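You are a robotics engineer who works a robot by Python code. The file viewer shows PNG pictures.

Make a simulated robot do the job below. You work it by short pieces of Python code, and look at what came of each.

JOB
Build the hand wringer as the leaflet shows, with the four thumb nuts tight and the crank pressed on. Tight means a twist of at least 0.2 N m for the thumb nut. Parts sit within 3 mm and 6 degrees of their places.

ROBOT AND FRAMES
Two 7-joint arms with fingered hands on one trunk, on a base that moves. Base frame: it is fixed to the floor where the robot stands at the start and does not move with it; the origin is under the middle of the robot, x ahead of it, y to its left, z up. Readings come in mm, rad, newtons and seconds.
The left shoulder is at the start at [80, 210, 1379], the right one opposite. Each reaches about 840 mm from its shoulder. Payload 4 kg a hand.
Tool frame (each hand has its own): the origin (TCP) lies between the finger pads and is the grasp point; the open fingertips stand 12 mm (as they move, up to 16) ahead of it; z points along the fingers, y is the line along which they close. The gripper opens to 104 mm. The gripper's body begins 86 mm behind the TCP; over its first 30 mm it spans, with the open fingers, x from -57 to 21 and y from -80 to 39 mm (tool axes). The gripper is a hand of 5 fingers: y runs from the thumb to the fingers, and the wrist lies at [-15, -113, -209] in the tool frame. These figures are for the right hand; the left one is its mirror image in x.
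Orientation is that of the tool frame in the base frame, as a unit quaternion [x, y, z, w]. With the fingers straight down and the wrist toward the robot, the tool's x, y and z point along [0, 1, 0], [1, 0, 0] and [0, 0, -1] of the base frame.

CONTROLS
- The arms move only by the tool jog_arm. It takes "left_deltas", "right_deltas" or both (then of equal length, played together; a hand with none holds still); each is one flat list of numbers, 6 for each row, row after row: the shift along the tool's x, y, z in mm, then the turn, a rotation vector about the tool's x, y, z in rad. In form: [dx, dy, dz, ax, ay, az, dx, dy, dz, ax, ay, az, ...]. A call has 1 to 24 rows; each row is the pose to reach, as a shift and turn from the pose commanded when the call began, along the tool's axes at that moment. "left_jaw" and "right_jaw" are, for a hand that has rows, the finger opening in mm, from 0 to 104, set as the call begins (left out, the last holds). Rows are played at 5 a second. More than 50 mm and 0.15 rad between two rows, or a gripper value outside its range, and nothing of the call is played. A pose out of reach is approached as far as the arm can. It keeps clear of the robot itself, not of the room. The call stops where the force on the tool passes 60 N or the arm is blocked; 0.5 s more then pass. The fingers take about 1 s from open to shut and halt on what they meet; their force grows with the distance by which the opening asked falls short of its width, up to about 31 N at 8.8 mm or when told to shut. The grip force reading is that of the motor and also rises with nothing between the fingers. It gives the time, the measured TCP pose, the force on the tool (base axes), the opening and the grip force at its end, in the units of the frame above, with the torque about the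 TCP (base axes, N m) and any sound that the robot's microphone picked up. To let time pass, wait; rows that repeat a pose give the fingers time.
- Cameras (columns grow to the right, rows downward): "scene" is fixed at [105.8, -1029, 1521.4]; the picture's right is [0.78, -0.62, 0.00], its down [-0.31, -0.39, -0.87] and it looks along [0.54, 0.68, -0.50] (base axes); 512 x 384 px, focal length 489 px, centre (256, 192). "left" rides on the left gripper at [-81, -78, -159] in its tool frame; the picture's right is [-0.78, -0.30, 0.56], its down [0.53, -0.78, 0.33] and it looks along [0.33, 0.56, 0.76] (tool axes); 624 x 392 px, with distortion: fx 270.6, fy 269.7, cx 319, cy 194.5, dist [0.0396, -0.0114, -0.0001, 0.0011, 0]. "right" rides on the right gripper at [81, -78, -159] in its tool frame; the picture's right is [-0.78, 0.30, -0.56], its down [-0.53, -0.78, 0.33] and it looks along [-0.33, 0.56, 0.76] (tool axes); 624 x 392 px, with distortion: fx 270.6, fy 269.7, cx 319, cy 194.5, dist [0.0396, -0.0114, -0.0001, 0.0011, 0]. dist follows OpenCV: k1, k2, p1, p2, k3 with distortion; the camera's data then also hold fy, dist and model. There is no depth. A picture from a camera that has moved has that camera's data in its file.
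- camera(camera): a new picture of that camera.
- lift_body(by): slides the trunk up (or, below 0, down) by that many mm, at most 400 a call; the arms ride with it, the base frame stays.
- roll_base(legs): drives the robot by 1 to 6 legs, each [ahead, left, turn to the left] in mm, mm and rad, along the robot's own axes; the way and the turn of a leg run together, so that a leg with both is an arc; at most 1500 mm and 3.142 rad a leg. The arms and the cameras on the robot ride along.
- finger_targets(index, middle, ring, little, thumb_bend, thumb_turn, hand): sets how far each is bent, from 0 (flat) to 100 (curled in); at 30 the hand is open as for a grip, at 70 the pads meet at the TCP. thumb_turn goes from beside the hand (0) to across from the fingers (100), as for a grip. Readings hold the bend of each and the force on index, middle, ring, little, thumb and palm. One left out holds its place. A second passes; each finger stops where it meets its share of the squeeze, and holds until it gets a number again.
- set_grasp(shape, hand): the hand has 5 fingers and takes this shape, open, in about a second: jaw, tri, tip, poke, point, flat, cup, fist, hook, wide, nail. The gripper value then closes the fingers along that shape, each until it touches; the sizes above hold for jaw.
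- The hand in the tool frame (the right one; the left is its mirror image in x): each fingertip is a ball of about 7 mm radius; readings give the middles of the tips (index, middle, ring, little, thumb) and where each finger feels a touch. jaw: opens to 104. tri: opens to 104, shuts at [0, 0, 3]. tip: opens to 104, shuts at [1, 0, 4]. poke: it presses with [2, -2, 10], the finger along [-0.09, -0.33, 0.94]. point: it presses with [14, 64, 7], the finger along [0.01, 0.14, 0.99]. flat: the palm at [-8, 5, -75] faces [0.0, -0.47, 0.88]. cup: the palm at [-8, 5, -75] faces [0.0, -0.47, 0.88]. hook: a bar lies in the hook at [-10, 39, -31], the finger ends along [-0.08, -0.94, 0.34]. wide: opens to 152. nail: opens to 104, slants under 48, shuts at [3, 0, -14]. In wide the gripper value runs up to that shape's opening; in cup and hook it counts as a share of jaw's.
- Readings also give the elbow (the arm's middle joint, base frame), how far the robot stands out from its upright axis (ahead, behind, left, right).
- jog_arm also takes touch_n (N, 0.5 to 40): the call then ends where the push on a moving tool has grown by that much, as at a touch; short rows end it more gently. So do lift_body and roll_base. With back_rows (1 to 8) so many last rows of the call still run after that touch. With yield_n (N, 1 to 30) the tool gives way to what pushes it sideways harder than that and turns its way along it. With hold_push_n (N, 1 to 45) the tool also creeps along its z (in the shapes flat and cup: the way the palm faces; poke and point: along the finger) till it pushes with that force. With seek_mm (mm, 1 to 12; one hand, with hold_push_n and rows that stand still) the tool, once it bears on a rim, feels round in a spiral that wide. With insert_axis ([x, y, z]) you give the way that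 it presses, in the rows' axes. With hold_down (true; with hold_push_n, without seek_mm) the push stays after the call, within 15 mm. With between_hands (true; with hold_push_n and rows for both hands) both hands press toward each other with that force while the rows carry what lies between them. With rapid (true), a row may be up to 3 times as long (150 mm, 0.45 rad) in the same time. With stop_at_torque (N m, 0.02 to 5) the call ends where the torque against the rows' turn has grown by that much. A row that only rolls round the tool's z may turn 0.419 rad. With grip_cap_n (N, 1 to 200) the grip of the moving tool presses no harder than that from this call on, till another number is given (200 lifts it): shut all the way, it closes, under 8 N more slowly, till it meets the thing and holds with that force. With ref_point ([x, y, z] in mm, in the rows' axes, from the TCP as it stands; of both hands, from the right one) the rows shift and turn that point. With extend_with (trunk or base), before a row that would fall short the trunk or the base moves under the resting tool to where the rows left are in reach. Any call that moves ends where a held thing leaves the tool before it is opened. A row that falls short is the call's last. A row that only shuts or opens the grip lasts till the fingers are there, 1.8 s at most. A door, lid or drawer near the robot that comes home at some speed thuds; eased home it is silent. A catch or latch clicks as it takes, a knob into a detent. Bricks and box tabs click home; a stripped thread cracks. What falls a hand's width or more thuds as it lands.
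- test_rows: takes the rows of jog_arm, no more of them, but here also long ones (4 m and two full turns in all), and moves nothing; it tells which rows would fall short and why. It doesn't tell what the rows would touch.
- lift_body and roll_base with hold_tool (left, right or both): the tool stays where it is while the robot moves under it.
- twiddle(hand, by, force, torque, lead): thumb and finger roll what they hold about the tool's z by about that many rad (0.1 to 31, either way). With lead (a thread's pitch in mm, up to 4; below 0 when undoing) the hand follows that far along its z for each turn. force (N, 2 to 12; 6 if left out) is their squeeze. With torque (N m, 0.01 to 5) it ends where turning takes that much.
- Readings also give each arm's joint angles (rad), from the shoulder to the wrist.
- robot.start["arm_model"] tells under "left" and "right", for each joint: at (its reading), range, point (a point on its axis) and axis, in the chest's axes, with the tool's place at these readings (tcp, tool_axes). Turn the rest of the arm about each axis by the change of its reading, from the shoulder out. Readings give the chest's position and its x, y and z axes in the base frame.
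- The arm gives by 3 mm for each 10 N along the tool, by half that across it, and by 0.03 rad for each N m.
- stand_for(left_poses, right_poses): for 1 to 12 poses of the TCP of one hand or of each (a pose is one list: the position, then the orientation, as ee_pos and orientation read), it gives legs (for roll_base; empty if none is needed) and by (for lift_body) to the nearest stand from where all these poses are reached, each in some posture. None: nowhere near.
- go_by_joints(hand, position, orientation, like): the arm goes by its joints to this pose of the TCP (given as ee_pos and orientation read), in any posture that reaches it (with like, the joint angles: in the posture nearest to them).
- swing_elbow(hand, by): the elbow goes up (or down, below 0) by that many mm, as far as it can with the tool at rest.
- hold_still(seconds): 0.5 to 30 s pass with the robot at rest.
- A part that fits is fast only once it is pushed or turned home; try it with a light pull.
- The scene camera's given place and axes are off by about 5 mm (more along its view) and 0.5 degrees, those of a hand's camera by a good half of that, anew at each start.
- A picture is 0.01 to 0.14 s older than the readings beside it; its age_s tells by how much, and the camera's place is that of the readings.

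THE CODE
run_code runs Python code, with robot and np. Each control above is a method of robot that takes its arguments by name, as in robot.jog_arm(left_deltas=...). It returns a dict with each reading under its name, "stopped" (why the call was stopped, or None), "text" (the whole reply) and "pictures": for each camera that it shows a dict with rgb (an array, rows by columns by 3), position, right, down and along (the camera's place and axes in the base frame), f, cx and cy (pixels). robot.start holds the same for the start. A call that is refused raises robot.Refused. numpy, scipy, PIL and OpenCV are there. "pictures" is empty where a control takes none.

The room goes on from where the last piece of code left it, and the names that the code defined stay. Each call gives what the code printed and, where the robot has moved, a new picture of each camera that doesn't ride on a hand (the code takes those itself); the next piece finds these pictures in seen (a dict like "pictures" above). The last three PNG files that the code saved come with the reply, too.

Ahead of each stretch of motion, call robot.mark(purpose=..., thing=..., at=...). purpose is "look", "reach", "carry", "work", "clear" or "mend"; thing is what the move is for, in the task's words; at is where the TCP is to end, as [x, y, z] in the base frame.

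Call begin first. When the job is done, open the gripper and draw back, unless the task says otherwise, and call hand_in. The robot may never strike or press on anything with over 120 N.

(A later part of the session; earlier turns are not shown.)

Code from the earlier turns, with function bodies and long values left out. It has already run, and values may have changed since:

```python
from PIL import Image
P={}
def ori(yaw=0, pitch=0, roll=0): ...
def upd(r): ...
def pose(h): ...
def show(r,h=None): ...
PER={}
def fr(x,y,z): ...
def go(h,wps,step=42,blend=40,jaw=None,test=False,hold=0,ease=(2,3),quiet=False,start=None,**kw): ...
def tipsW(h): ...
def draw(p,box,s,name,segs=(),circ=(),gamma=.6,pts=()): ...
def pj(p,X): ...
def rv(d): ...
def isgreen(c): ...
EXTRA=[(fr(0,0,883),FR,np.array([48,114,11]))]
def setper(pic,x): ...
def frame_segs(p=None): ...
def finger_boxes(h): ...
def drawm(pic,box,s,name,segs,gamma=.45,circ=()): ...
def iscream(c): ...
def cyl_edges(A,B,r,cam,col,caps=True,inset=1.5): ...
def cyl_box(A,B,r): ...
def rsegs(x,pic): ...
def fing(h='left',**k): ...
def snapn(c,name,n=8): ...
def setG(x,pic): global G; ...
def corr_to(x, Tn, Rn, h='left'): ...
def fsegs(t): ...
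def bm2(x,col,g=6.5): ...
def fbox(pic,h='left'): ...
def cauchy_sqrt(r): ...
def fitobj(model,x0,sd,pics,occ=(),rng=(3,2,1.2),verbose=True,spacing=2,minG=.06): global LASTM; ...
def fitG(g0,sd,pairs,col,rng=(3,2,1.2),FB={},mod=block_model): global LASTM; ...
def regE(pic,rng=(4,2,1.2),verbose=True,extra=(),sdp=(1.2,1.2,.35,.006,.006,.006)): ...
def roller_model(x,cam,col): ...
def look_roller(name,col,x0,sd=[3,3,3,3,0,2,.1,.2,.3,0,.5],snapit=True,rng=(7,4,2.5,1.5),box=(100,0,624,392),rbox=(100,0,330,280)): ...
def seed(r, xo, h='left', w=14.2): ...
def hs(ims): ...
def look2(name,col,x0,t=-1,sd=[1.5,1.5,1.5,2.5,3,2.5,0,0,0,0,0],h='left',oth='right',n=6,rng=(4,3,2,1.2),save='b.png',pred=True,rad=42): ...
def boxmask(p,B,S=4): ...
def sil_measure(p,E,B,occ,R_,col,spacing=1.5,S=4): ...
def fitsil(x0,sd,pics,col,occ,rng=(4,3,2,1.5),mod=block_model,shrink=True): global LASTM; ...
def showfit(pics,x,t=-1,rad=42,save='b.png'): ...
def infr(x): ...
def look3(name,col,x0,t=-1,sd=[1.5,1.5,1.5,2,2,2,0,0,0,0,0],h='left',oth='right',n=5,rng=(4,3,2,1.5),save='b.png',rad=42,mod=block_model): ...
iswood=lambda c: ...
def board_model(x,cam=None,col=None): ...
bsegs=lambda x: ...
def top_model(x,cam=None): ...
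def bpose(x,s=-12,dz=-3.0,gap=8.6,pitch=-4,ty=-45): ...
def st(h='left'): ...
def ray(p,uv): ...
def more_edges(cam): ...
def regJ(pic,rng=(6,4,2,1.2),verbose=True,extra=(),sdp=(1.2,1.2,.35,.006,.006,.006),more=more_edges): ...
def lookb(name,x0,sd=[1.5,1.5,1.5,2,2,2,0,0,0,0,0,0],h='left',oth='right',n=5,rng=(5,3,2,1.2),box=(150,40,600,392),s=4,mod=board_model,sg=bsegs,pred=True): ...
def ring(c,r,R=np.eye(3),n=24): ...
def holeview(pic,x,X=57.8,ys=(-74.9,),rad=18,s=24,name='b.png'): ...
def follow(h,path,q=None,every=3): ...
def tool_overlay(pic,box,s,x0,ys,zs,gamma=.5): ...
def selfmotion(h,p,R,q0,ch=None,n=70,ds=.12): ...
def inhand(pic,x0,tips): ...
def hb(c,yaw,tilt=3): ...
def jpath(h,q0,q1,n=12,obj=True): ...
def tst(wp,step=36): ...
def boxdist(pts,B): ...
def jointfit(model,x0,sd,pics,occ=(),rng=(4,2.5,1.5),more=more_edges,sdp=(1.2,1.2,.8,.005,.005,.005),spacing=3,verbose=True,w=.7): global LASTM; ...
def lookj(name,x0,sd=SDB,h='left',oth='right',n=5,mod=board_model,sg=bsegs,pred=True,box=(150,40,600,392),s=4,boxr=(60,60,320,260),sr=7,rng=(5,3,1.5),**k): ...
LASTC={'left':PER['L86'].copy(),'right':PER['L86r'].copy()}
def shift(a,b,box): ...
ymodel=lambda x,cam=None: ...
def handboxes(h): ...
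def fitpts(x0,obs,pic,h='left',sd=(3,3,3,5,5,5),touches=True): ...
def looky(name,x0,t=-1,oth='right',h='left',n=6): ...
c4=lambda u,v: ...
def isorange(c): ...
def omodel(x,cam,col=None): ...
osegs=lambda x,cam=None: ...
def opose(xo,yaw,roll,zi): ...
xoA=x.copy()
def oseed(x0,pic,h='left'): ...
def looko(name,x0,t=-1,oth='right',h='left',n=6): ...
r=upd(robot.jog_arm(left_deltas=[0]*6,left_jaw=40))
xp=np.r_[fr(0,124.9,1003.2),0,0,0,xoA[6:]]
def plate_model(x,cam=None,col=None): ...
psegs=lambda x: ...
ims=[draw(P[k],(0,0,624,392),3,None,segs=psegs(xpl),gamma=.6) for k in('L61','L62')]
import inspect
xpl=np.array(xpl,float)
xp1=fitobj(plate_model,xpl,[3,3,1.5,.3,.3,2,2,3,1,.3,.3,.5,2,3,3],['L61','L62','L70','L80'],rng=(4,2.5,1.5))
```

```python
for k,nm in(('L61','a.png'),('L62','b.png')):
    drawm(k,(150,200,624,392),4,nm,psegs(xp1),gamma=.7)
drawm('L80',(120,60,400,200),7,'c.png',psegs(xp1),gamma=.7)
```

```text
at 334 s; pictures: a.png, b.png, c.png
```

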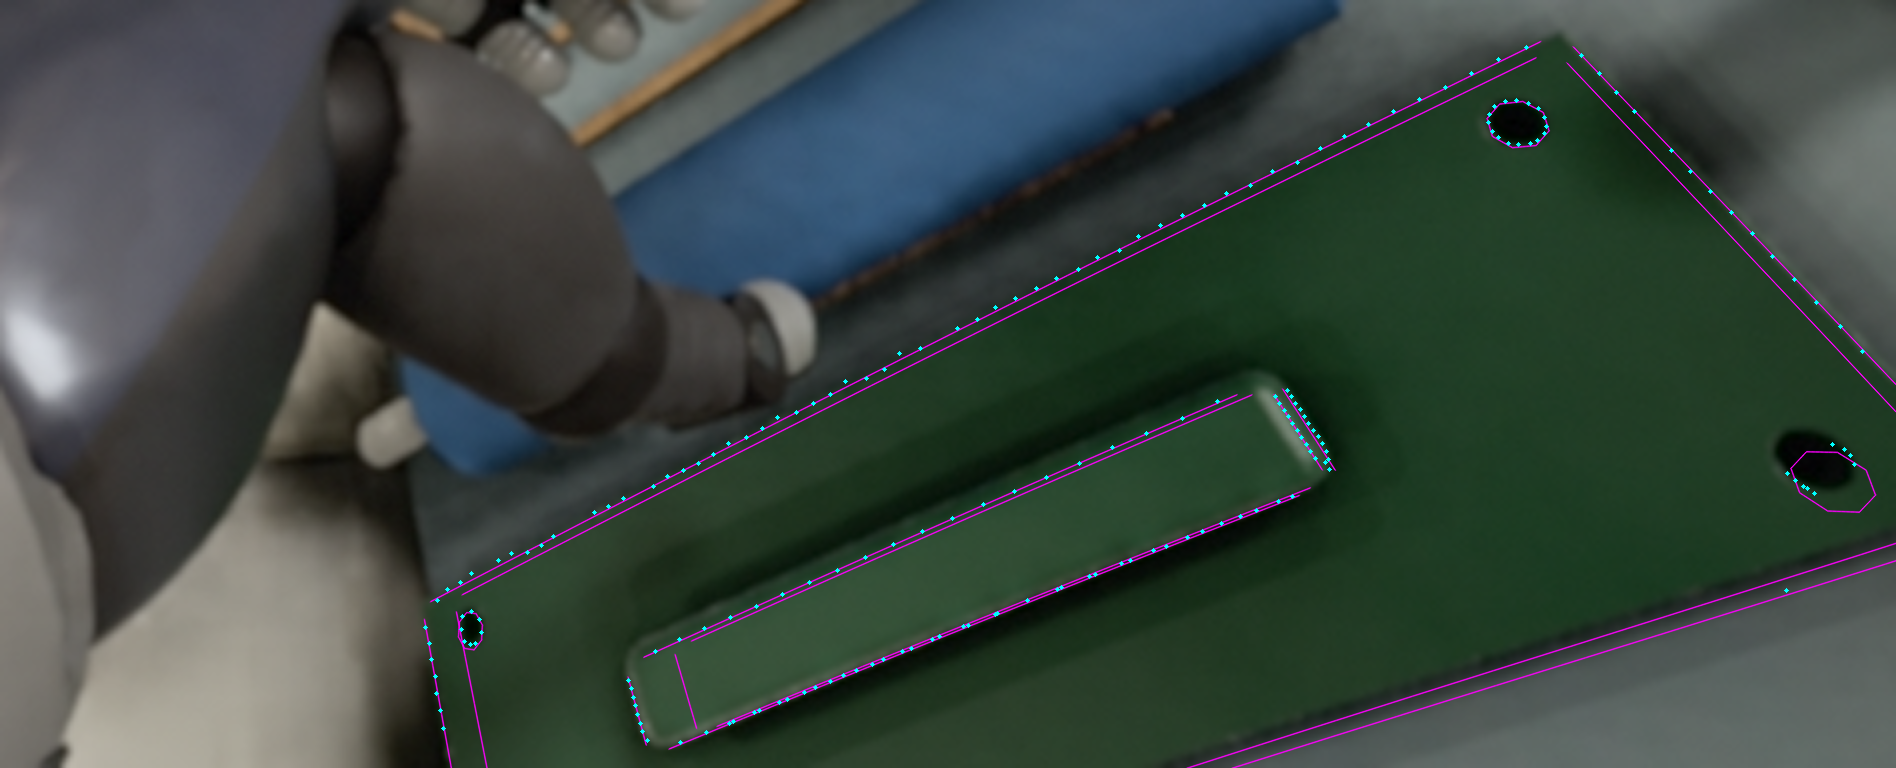

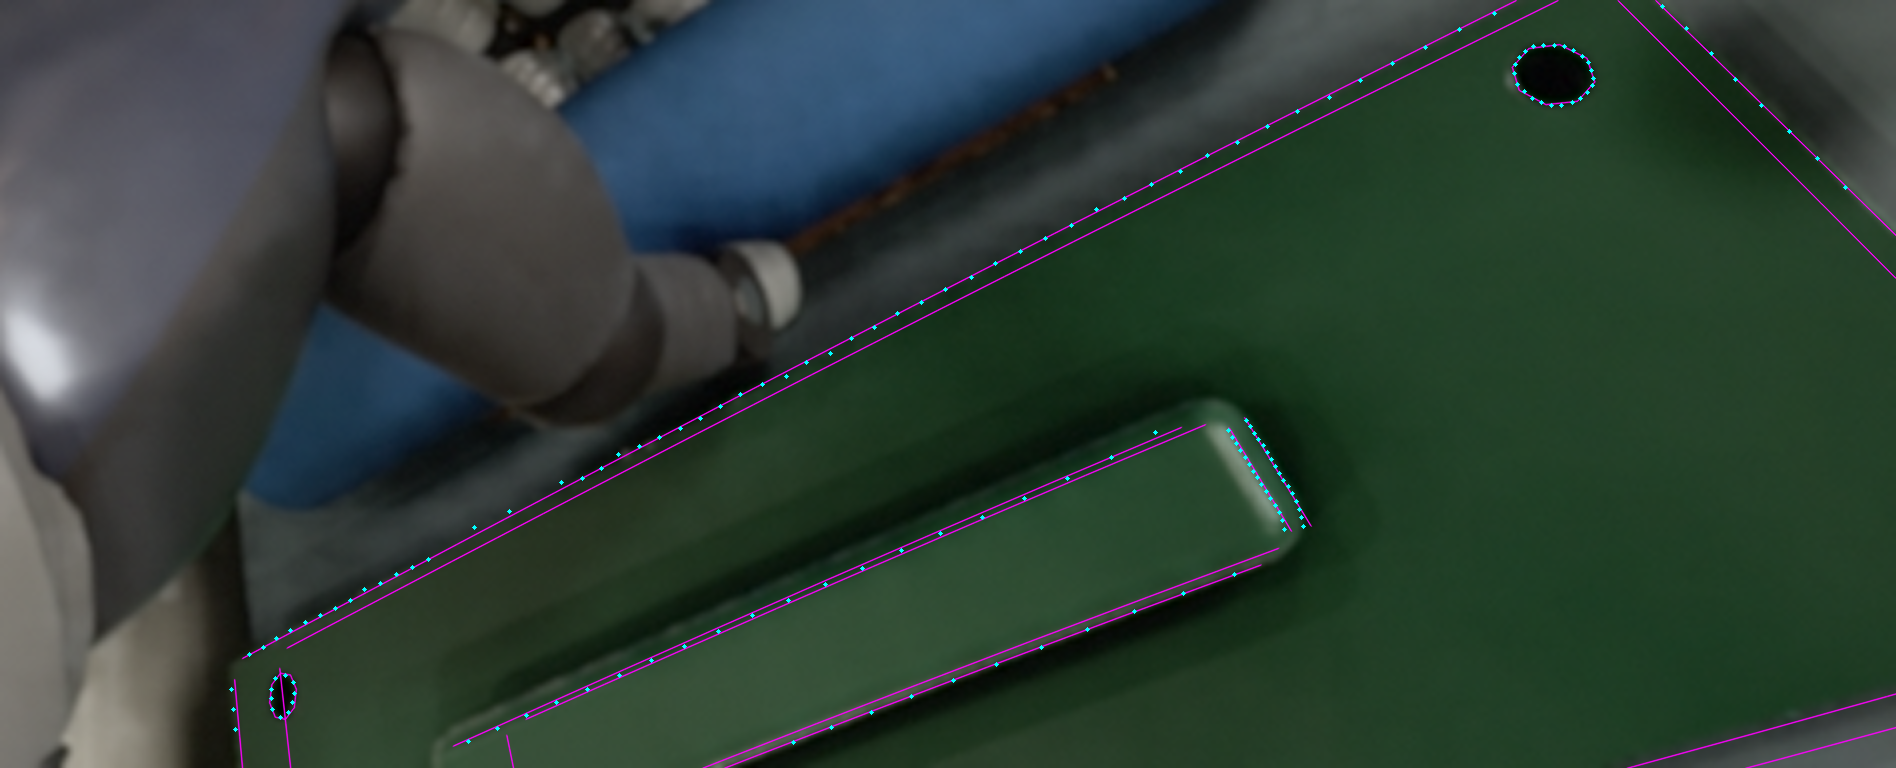

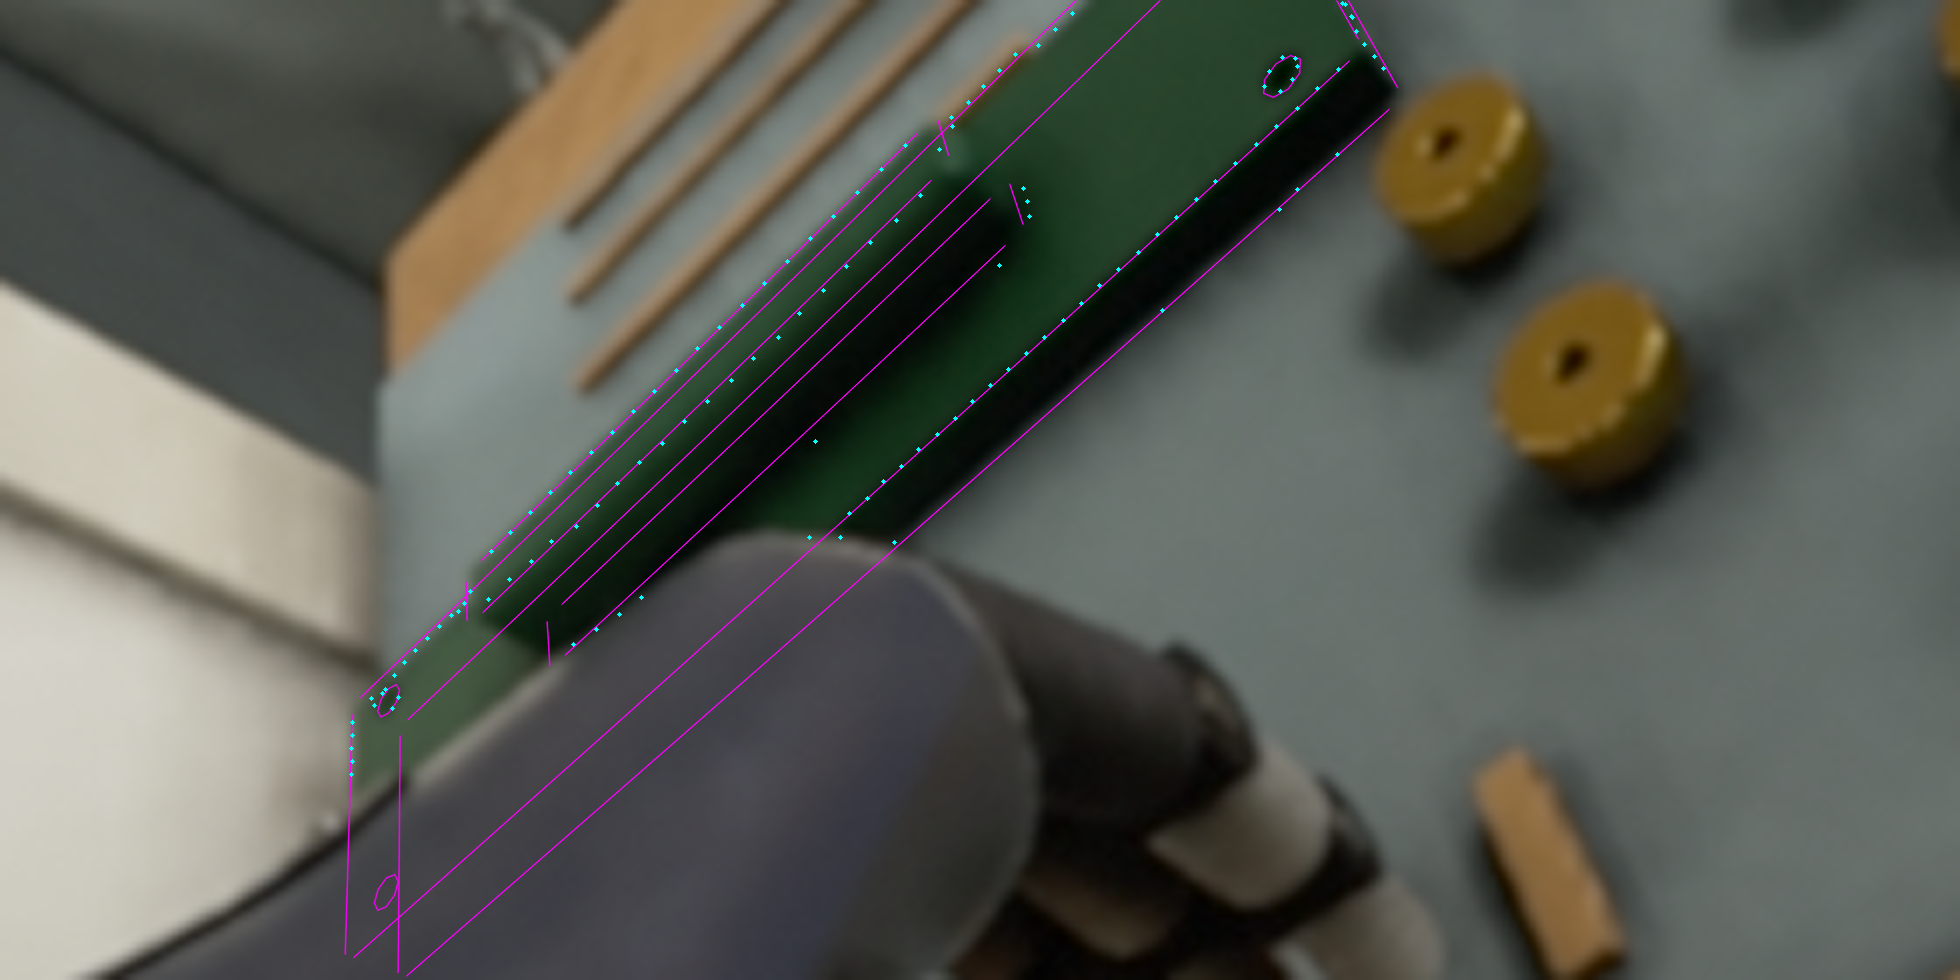

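```python
T,R=pose('left'); tgt=T+[0,0,74]
robot.mark(purpose='clear',thing='orange buffer',at=tgt.round().tolist())
r=go('left',[(tgt,R)],step=20,ease=(3,2))
snapn('left','L119',5); snapn('right','L119r',5)
for i in('L119','L119r'): setper(i,LASTC[P[i]['cam']]); regJ(i,extra=finger_boxes('left'))
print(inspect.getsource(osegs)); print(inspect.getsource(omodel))
xo_l=np.r_[fr(0,124.9,1003),0,0,0,22,10,3]; 
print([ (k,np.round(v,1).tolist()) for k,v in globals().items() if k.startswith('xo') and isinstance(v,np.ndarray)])
draw(P['L119'],(200,60,500,300),6,'a.png',segs=frame_segs(),gamma=.6)
draw(P['L119r'],(60,60,320,260),7,'b.png',gamma=.6);
```

```text
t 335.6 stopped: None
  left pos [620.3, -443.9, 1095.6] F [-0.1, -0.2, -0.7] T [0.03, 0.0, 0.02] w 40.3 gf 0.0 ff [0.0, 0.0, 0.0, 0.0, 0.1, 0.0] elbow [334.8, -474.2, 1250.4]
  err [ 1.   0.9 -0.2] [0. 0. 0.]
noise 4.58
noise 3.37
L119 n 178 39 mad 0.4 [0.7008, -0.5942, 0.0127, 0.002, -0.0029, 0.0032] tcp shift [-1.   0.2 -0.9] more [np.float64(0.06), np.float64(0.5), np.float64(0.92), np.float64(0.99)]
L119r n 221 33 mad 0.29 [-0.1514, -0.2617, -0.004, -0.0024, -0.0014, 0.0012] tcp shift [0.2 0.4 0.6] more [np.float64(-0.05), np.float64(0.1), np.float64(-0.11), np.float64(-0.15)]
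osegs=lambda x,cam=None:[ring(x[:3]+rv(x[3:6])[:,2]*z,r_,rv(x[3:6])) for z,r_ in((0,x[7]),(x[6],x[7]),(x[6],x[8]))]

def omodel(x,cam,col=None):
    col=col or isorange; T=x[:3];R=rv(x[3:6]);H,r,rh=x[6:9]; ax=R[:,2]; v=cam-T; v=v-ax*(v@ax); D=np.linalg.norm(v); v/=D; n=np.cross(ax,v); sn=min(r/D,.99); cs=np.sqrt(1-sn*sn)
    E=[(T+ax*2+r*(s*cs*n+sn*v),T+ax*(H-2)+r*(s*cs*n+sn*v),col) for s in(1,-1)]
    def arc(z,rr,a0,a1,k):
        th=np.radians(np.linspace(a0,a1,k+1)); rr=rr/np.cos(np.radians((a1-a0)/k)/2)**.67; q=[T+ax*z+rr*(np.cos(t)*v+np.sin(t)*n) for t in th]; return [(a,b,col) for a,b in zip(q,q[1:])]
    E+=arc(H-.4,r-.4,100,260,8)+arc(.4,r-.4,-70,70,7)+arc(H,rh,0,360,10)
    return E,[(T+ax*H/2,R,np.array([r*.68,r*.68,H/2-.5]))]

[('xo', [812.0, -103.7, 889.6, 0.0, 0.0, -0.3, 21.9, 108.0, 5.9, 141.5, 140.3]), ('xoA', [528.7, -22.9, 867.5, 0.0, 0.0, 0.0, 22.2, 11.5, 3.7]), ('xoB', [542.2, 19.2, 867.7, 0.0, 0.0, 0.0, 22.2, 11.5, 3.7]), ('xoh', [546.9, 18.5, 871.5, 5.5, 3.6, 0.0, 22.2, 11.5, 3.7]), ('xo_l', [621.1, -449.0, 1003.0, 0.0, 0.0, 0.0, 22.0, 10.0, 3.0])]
at 336 s; pictures: scene, a.png, b.png
```

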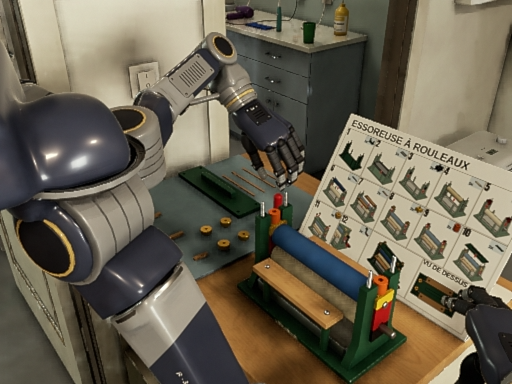

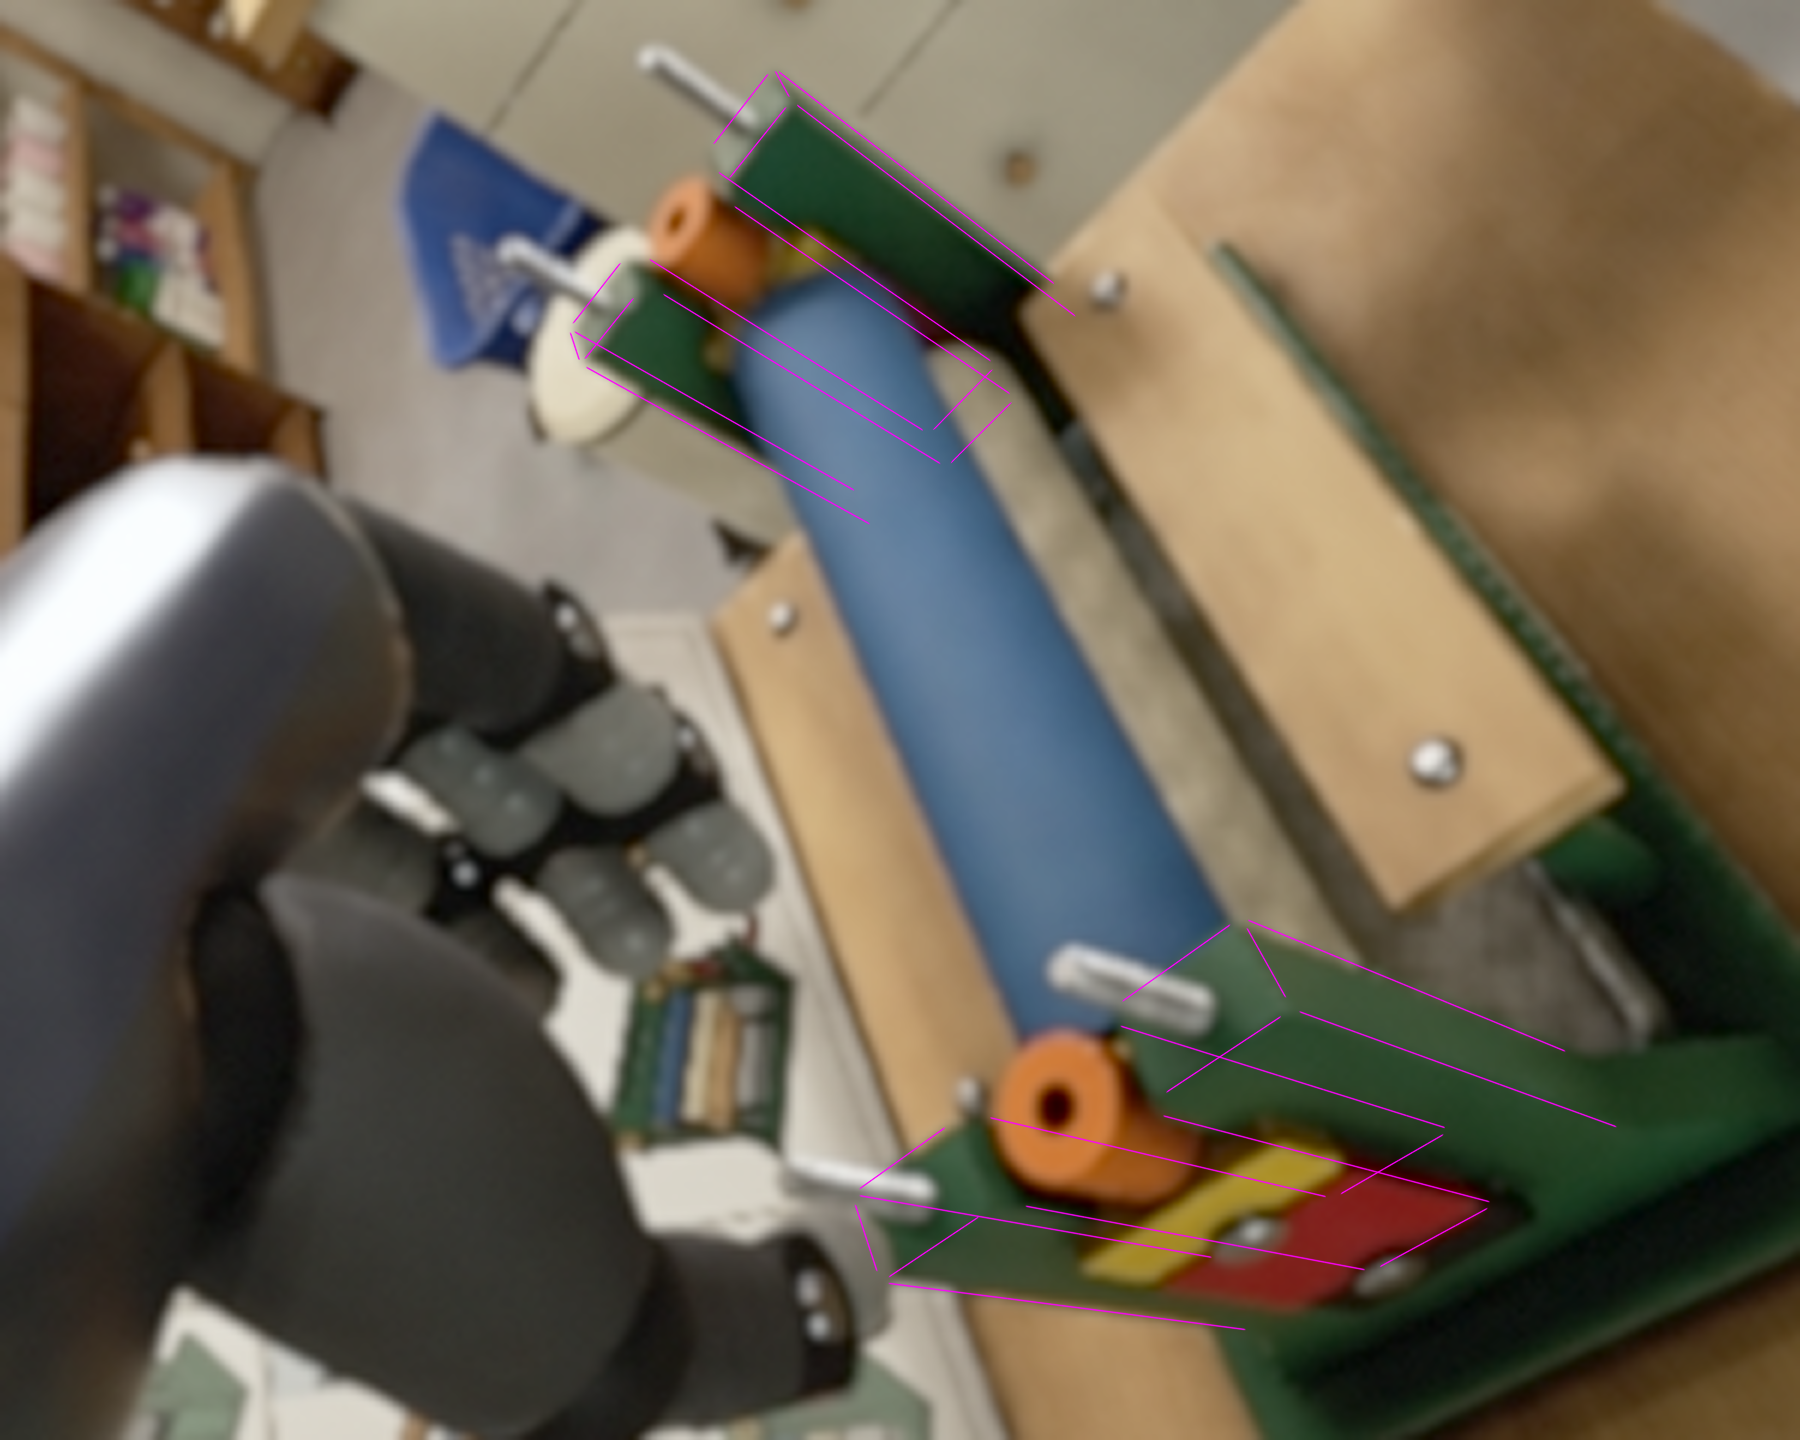

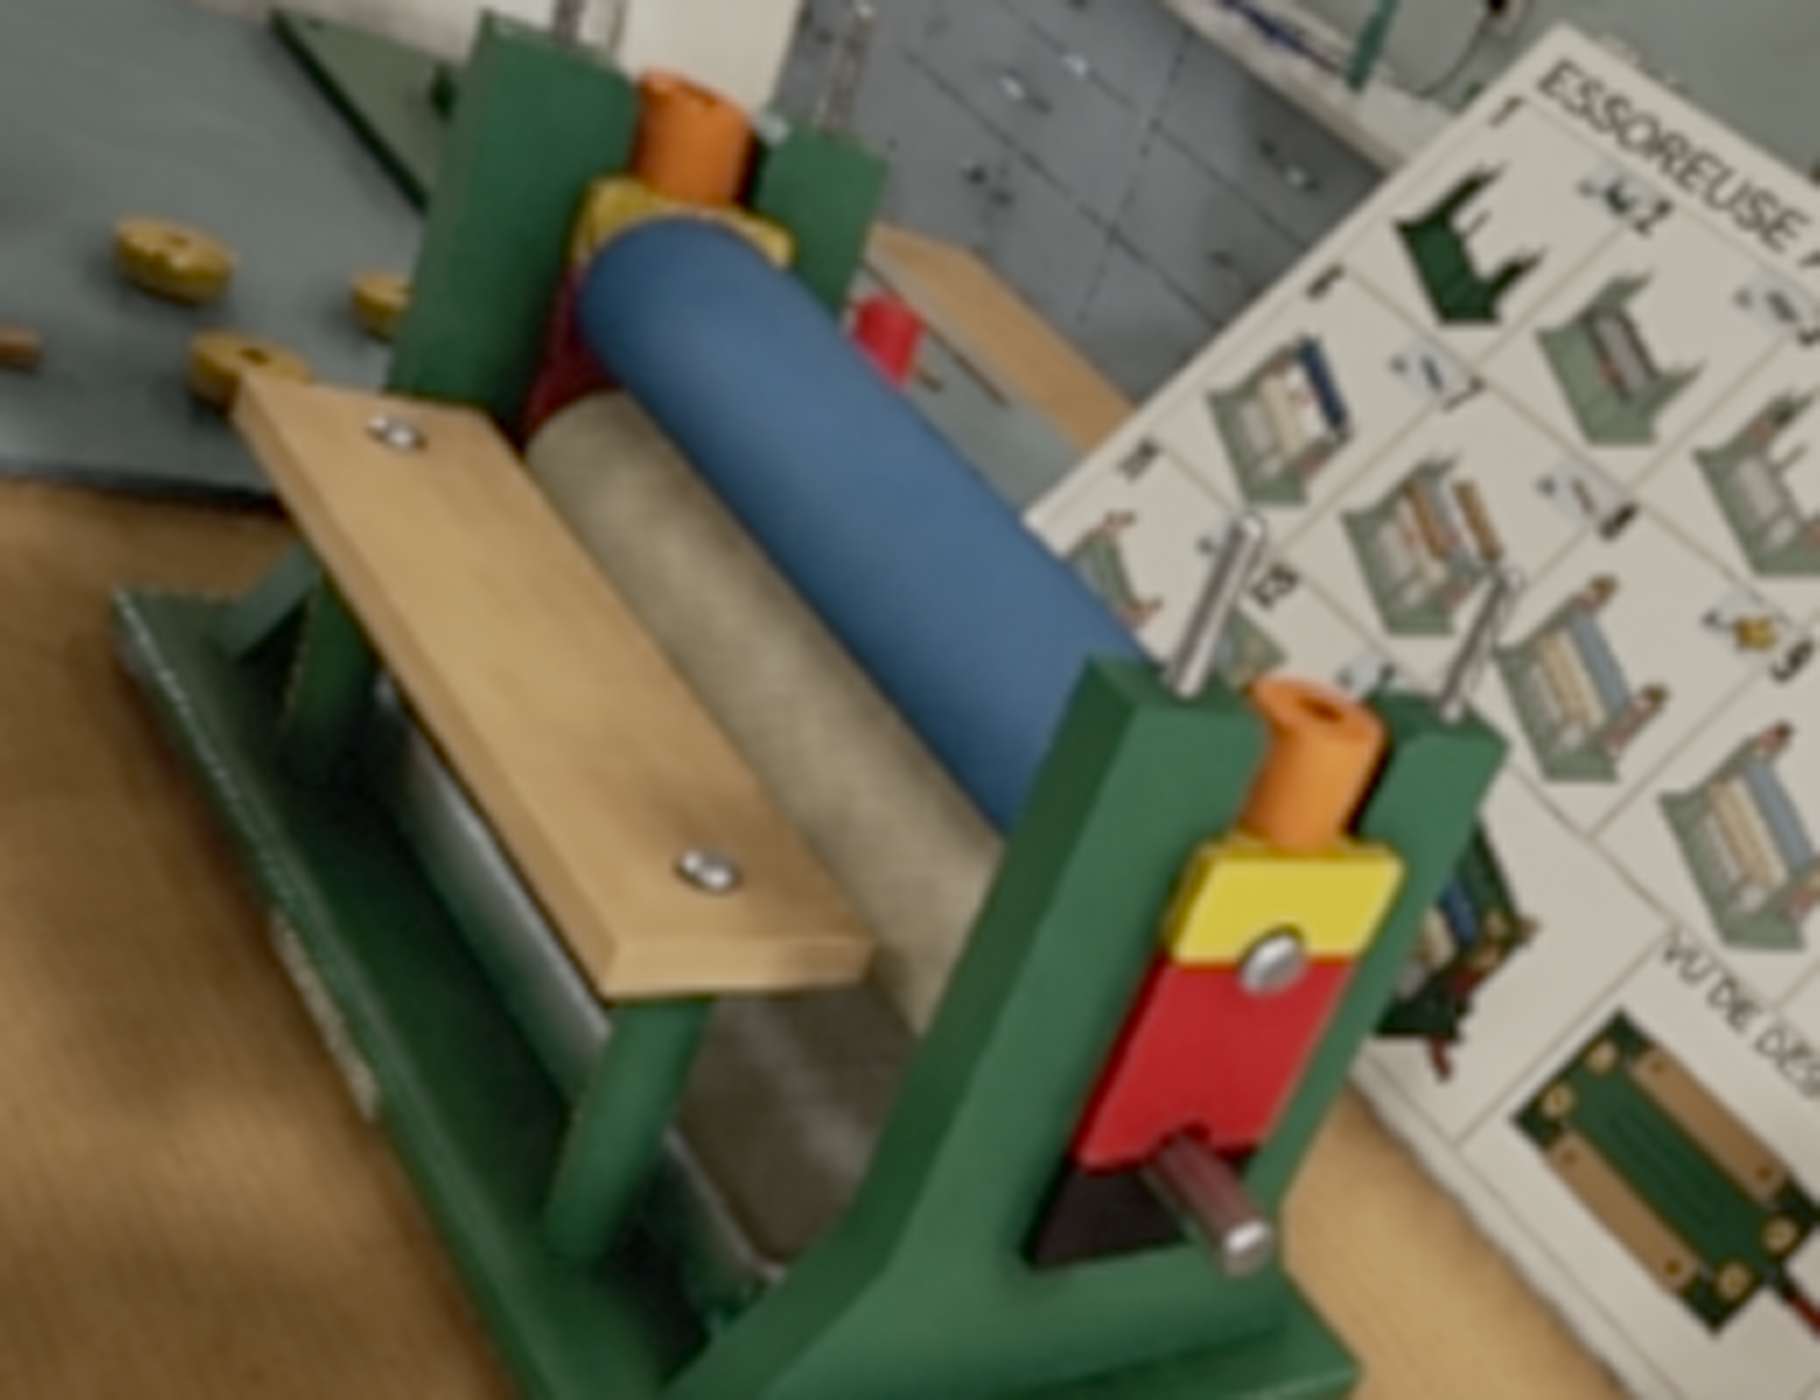

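```python
for t in(1,-1):
    x=np.r_[fr(0,t*124.9,1003),0,0,0,22.2,11.5,3.7]
    x=fitobj(omodel,x,[2,2,3,2,2,0,0,0,0],['L119','L119r'],occ=EXTRA[-2:],rng=(3,2,1.5)); infr(x)
    if t==1: xl=x
    else: xr=x
drawm('L119',(340,200,440,300),12,'a.png',osegs(xl),gamma=.6)
draw(P['L119r'],(120,50,290,200),10,'b.png',segs=osegs(xl)+osegs(xr),gamma=.6)
xp2=xp1.copy(); xp2[9:11]=[28.45,124.9]; xp2[3:5]=0
xp2=fitobj(plate_model,xp2,[3,3,1.5,.3,.3,2,2,3,1,0,0,.5,2,3,3],['L61','L62','L70','L80'],rng=(5,3,1.5))
Tg=np.array([733.5,-95.5,0]); Rg=ori(-0.4)
wp=[(np.array([660,-330,1100.]),ori(-60,0,4),60),(np.array([733.5,-110,1010.]),ori(-3),40),(Tg+[0,0,945],Rg)]
tst(wp);
```

```text
fit [620.48, -449.7, 1005.02, -0.43, 0.12, 0.0, 22.2, 11.5, 3.7] sd [0.37, 0.28, 0.28, 1.01, 1.15] {'L119': 34, 'L119r': 21}
in frame [  -0.7  124.2 1005. ] [-0.4  0.1  0.3]
fit [618.65, -700.28, 1004.91, -0.27, 0.04, 0.0, 22.2, 11.5, 3.7] sd [0.4, 0.42, 0.2, 1.45, 1.49] {'L119': 24, 'L119r': 23}
in frame [  -1.1 -126.4 1004.9] [-0.3  0.   0.3]
fit [734.4, -95.79, 878.37, 0.24, 0.76, -0.38, 38.71, 139.34, 12.15, 28.45, 124.9, 3.97, 9.29, 68.8, 18.15] sd [0.04, 0.08, 0.09, 0.05, 0.1, 0.03, 0.05, 0.09, 0.25, 0.06, 0.04, 0.1, 0.14] {'L61': 244, 'L62': 176, 'L70': 192, 'L80': 170}
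every row is in reach
at 336 s; pictures: scene, a.png, b.png
```

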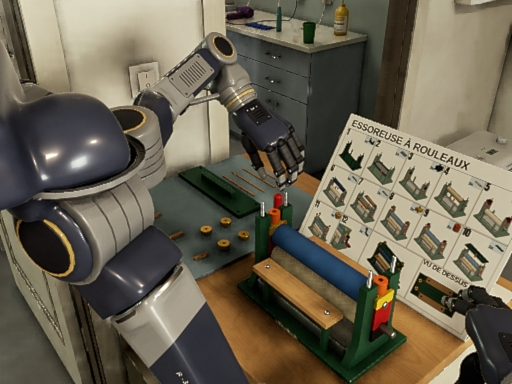

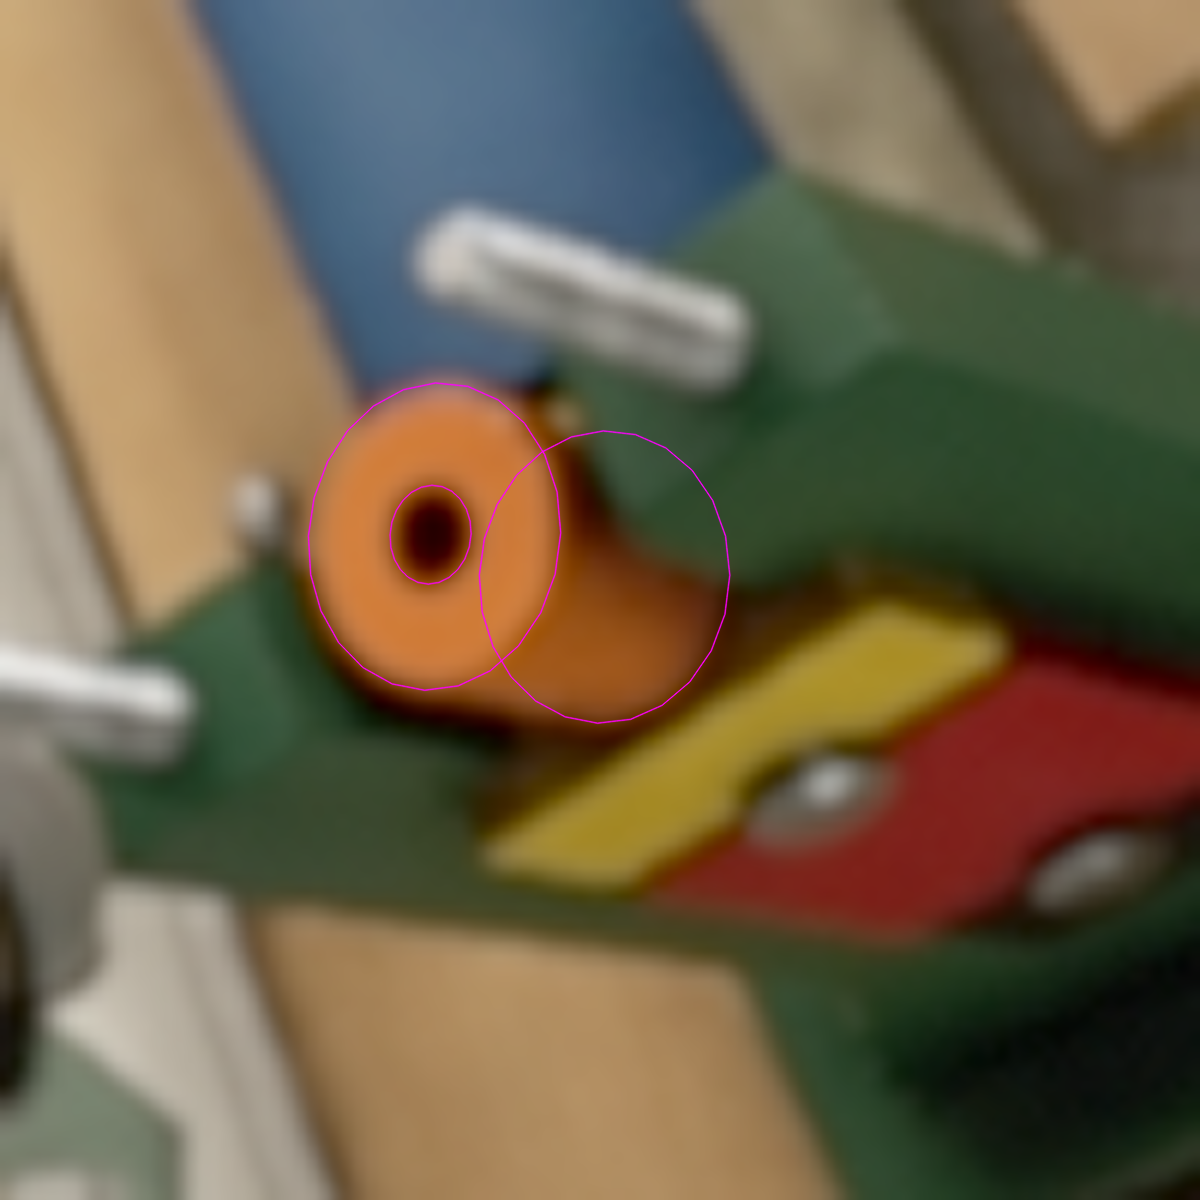

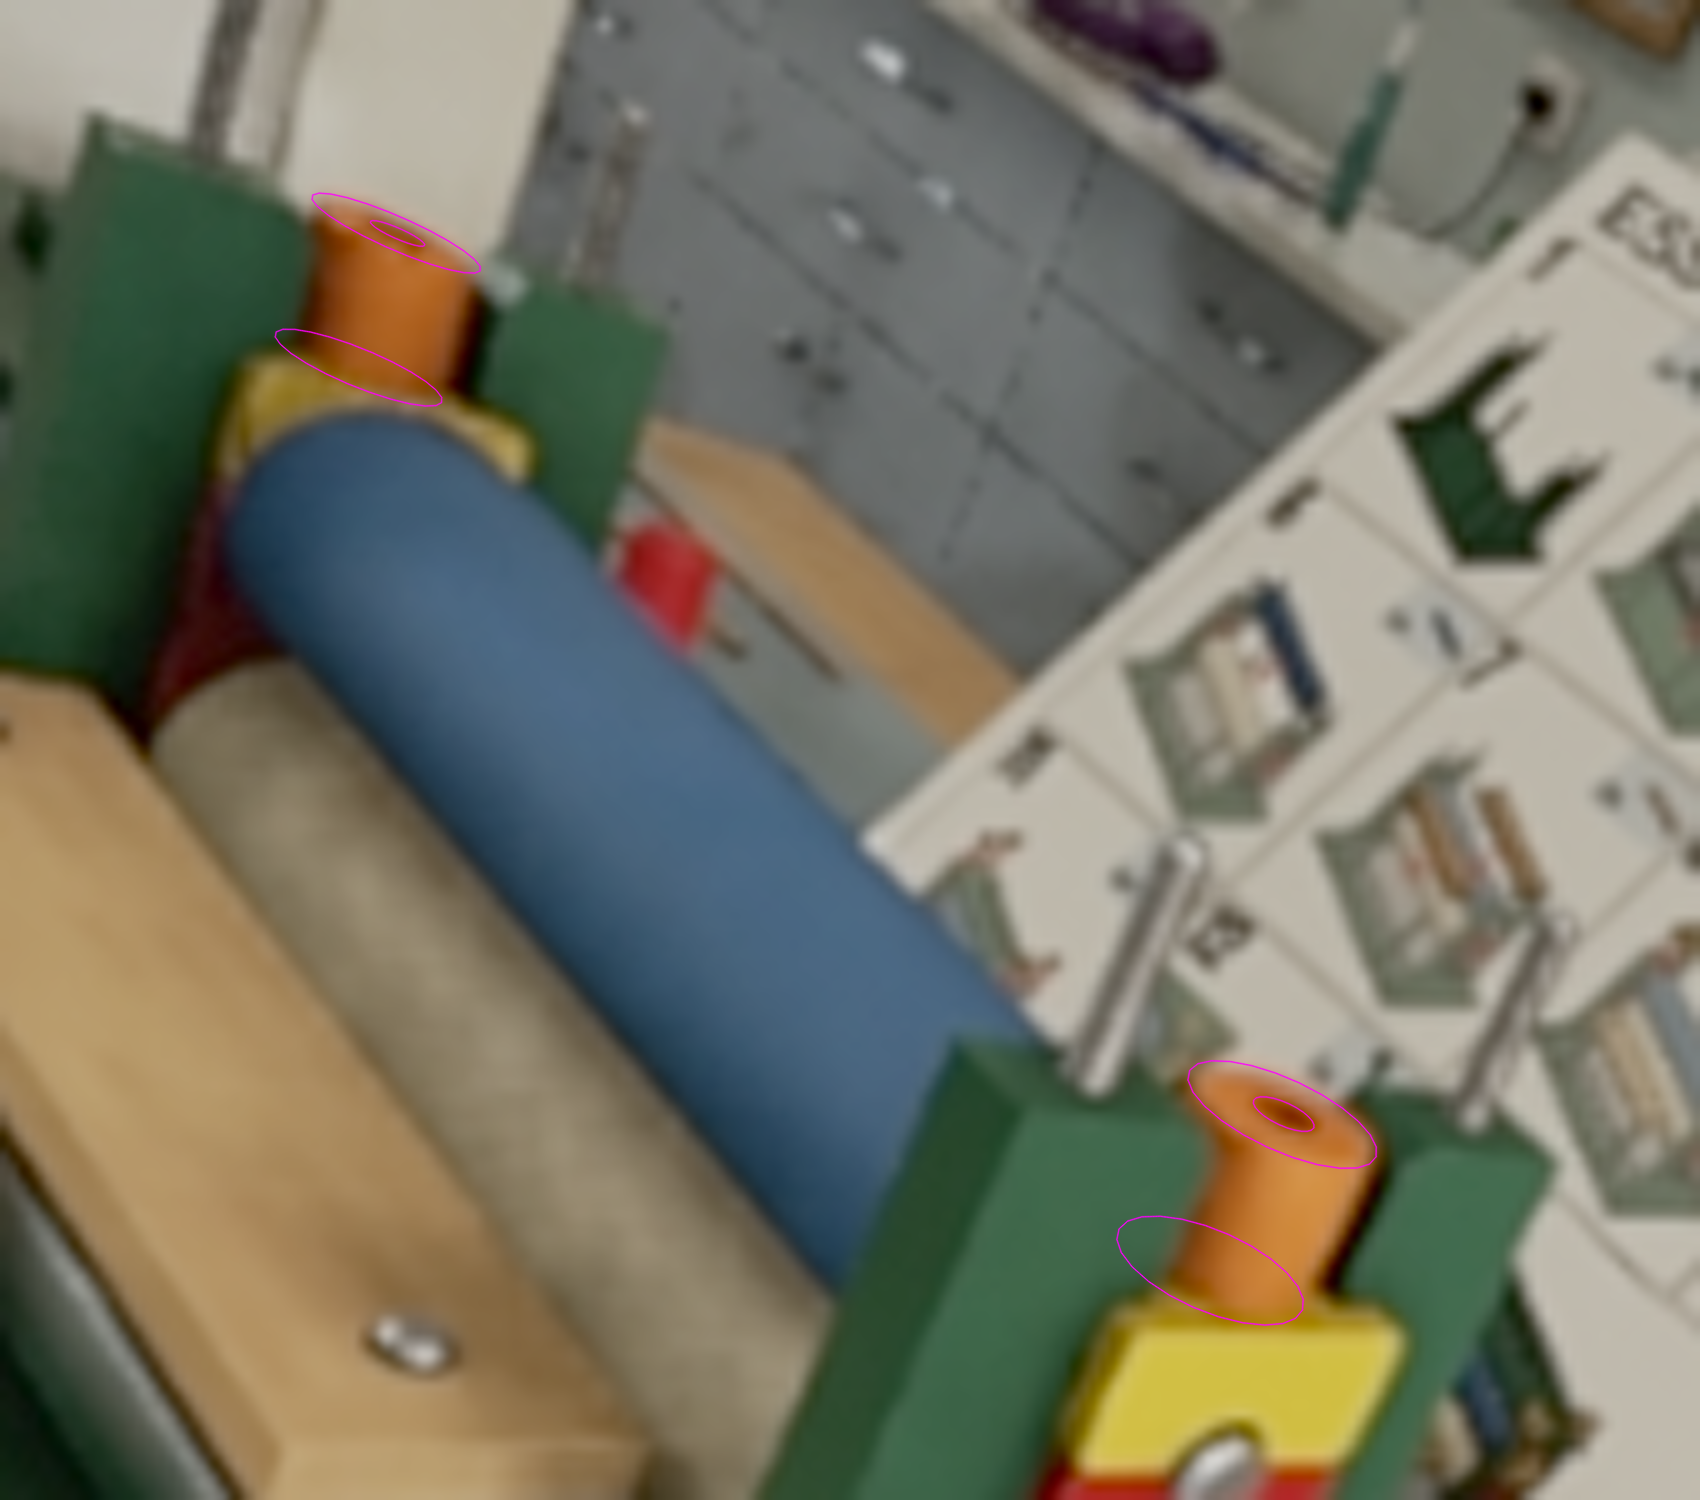

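```python
Tg=np.array([734.2,-95.8,0]); Rg=ori(-0.4)
wp=[(np.array([660,-330,1100.]),ori(-60,0,4),60),(np.array([733.5,-110,1010.]),ori(-3),40),(Tg+[0,0,930],Rg)]
robot.mark(purpose='reach',thing='top plate',at=[734,-96,893])
r=go('left',wp,step=36,jaw=48,ease=(3,5))
snapn('left','L120',5)
x=fitobj(plate_model,xp2,[3,3,1.5,.3,.3,2,.3,.5,0,0,0,.3,1,1,1],['L120'],occ=finger_boxes('left'),rng=(6,3,1.5))
drawm('L120',(0,0,624,392),3,'a.png',psegs(x),gamma=.6)
print(tipsW('left').round(1))
```

```text
t 339.6 stopped: None
  left pos [731.7, -97.1, 930.0] F [-0.3, 0.3, -0.4] T [-0.02, 0.03, 0.0] w 46.4 gf 0.1 ff [0.0, 0.0, 0.1, 0.1, 0.0, 0.0] elbow [476.2, -341.3, 1186.7]
  err [-2.5 -1.3  0. ] [ 0.    0.32 -0.25]
fit [733.1, -96.62, 879.24, 0.29, 0.44, -0.08, 39.58, 139.09, 12.15, 28.45, 124.9, 3.67, 8.59, 69.88, 22.37] sd [0.2, 0.2, 0.43, 0.17, 0.23, 0.06, 0.12, 0.21, 0.15, 0.11, 0.27, 0.38] {'L120': 265}
[[ 762.8 -102.7  926.2]
 [ 762.7  -87.1  925.6]
 [ 764.   -69.4  929.3]
 [ 765.7  -54.4  941.7]
 [ 700.6  -96.3  927.3]]
at 340 s; pictures: scene, a.png
```

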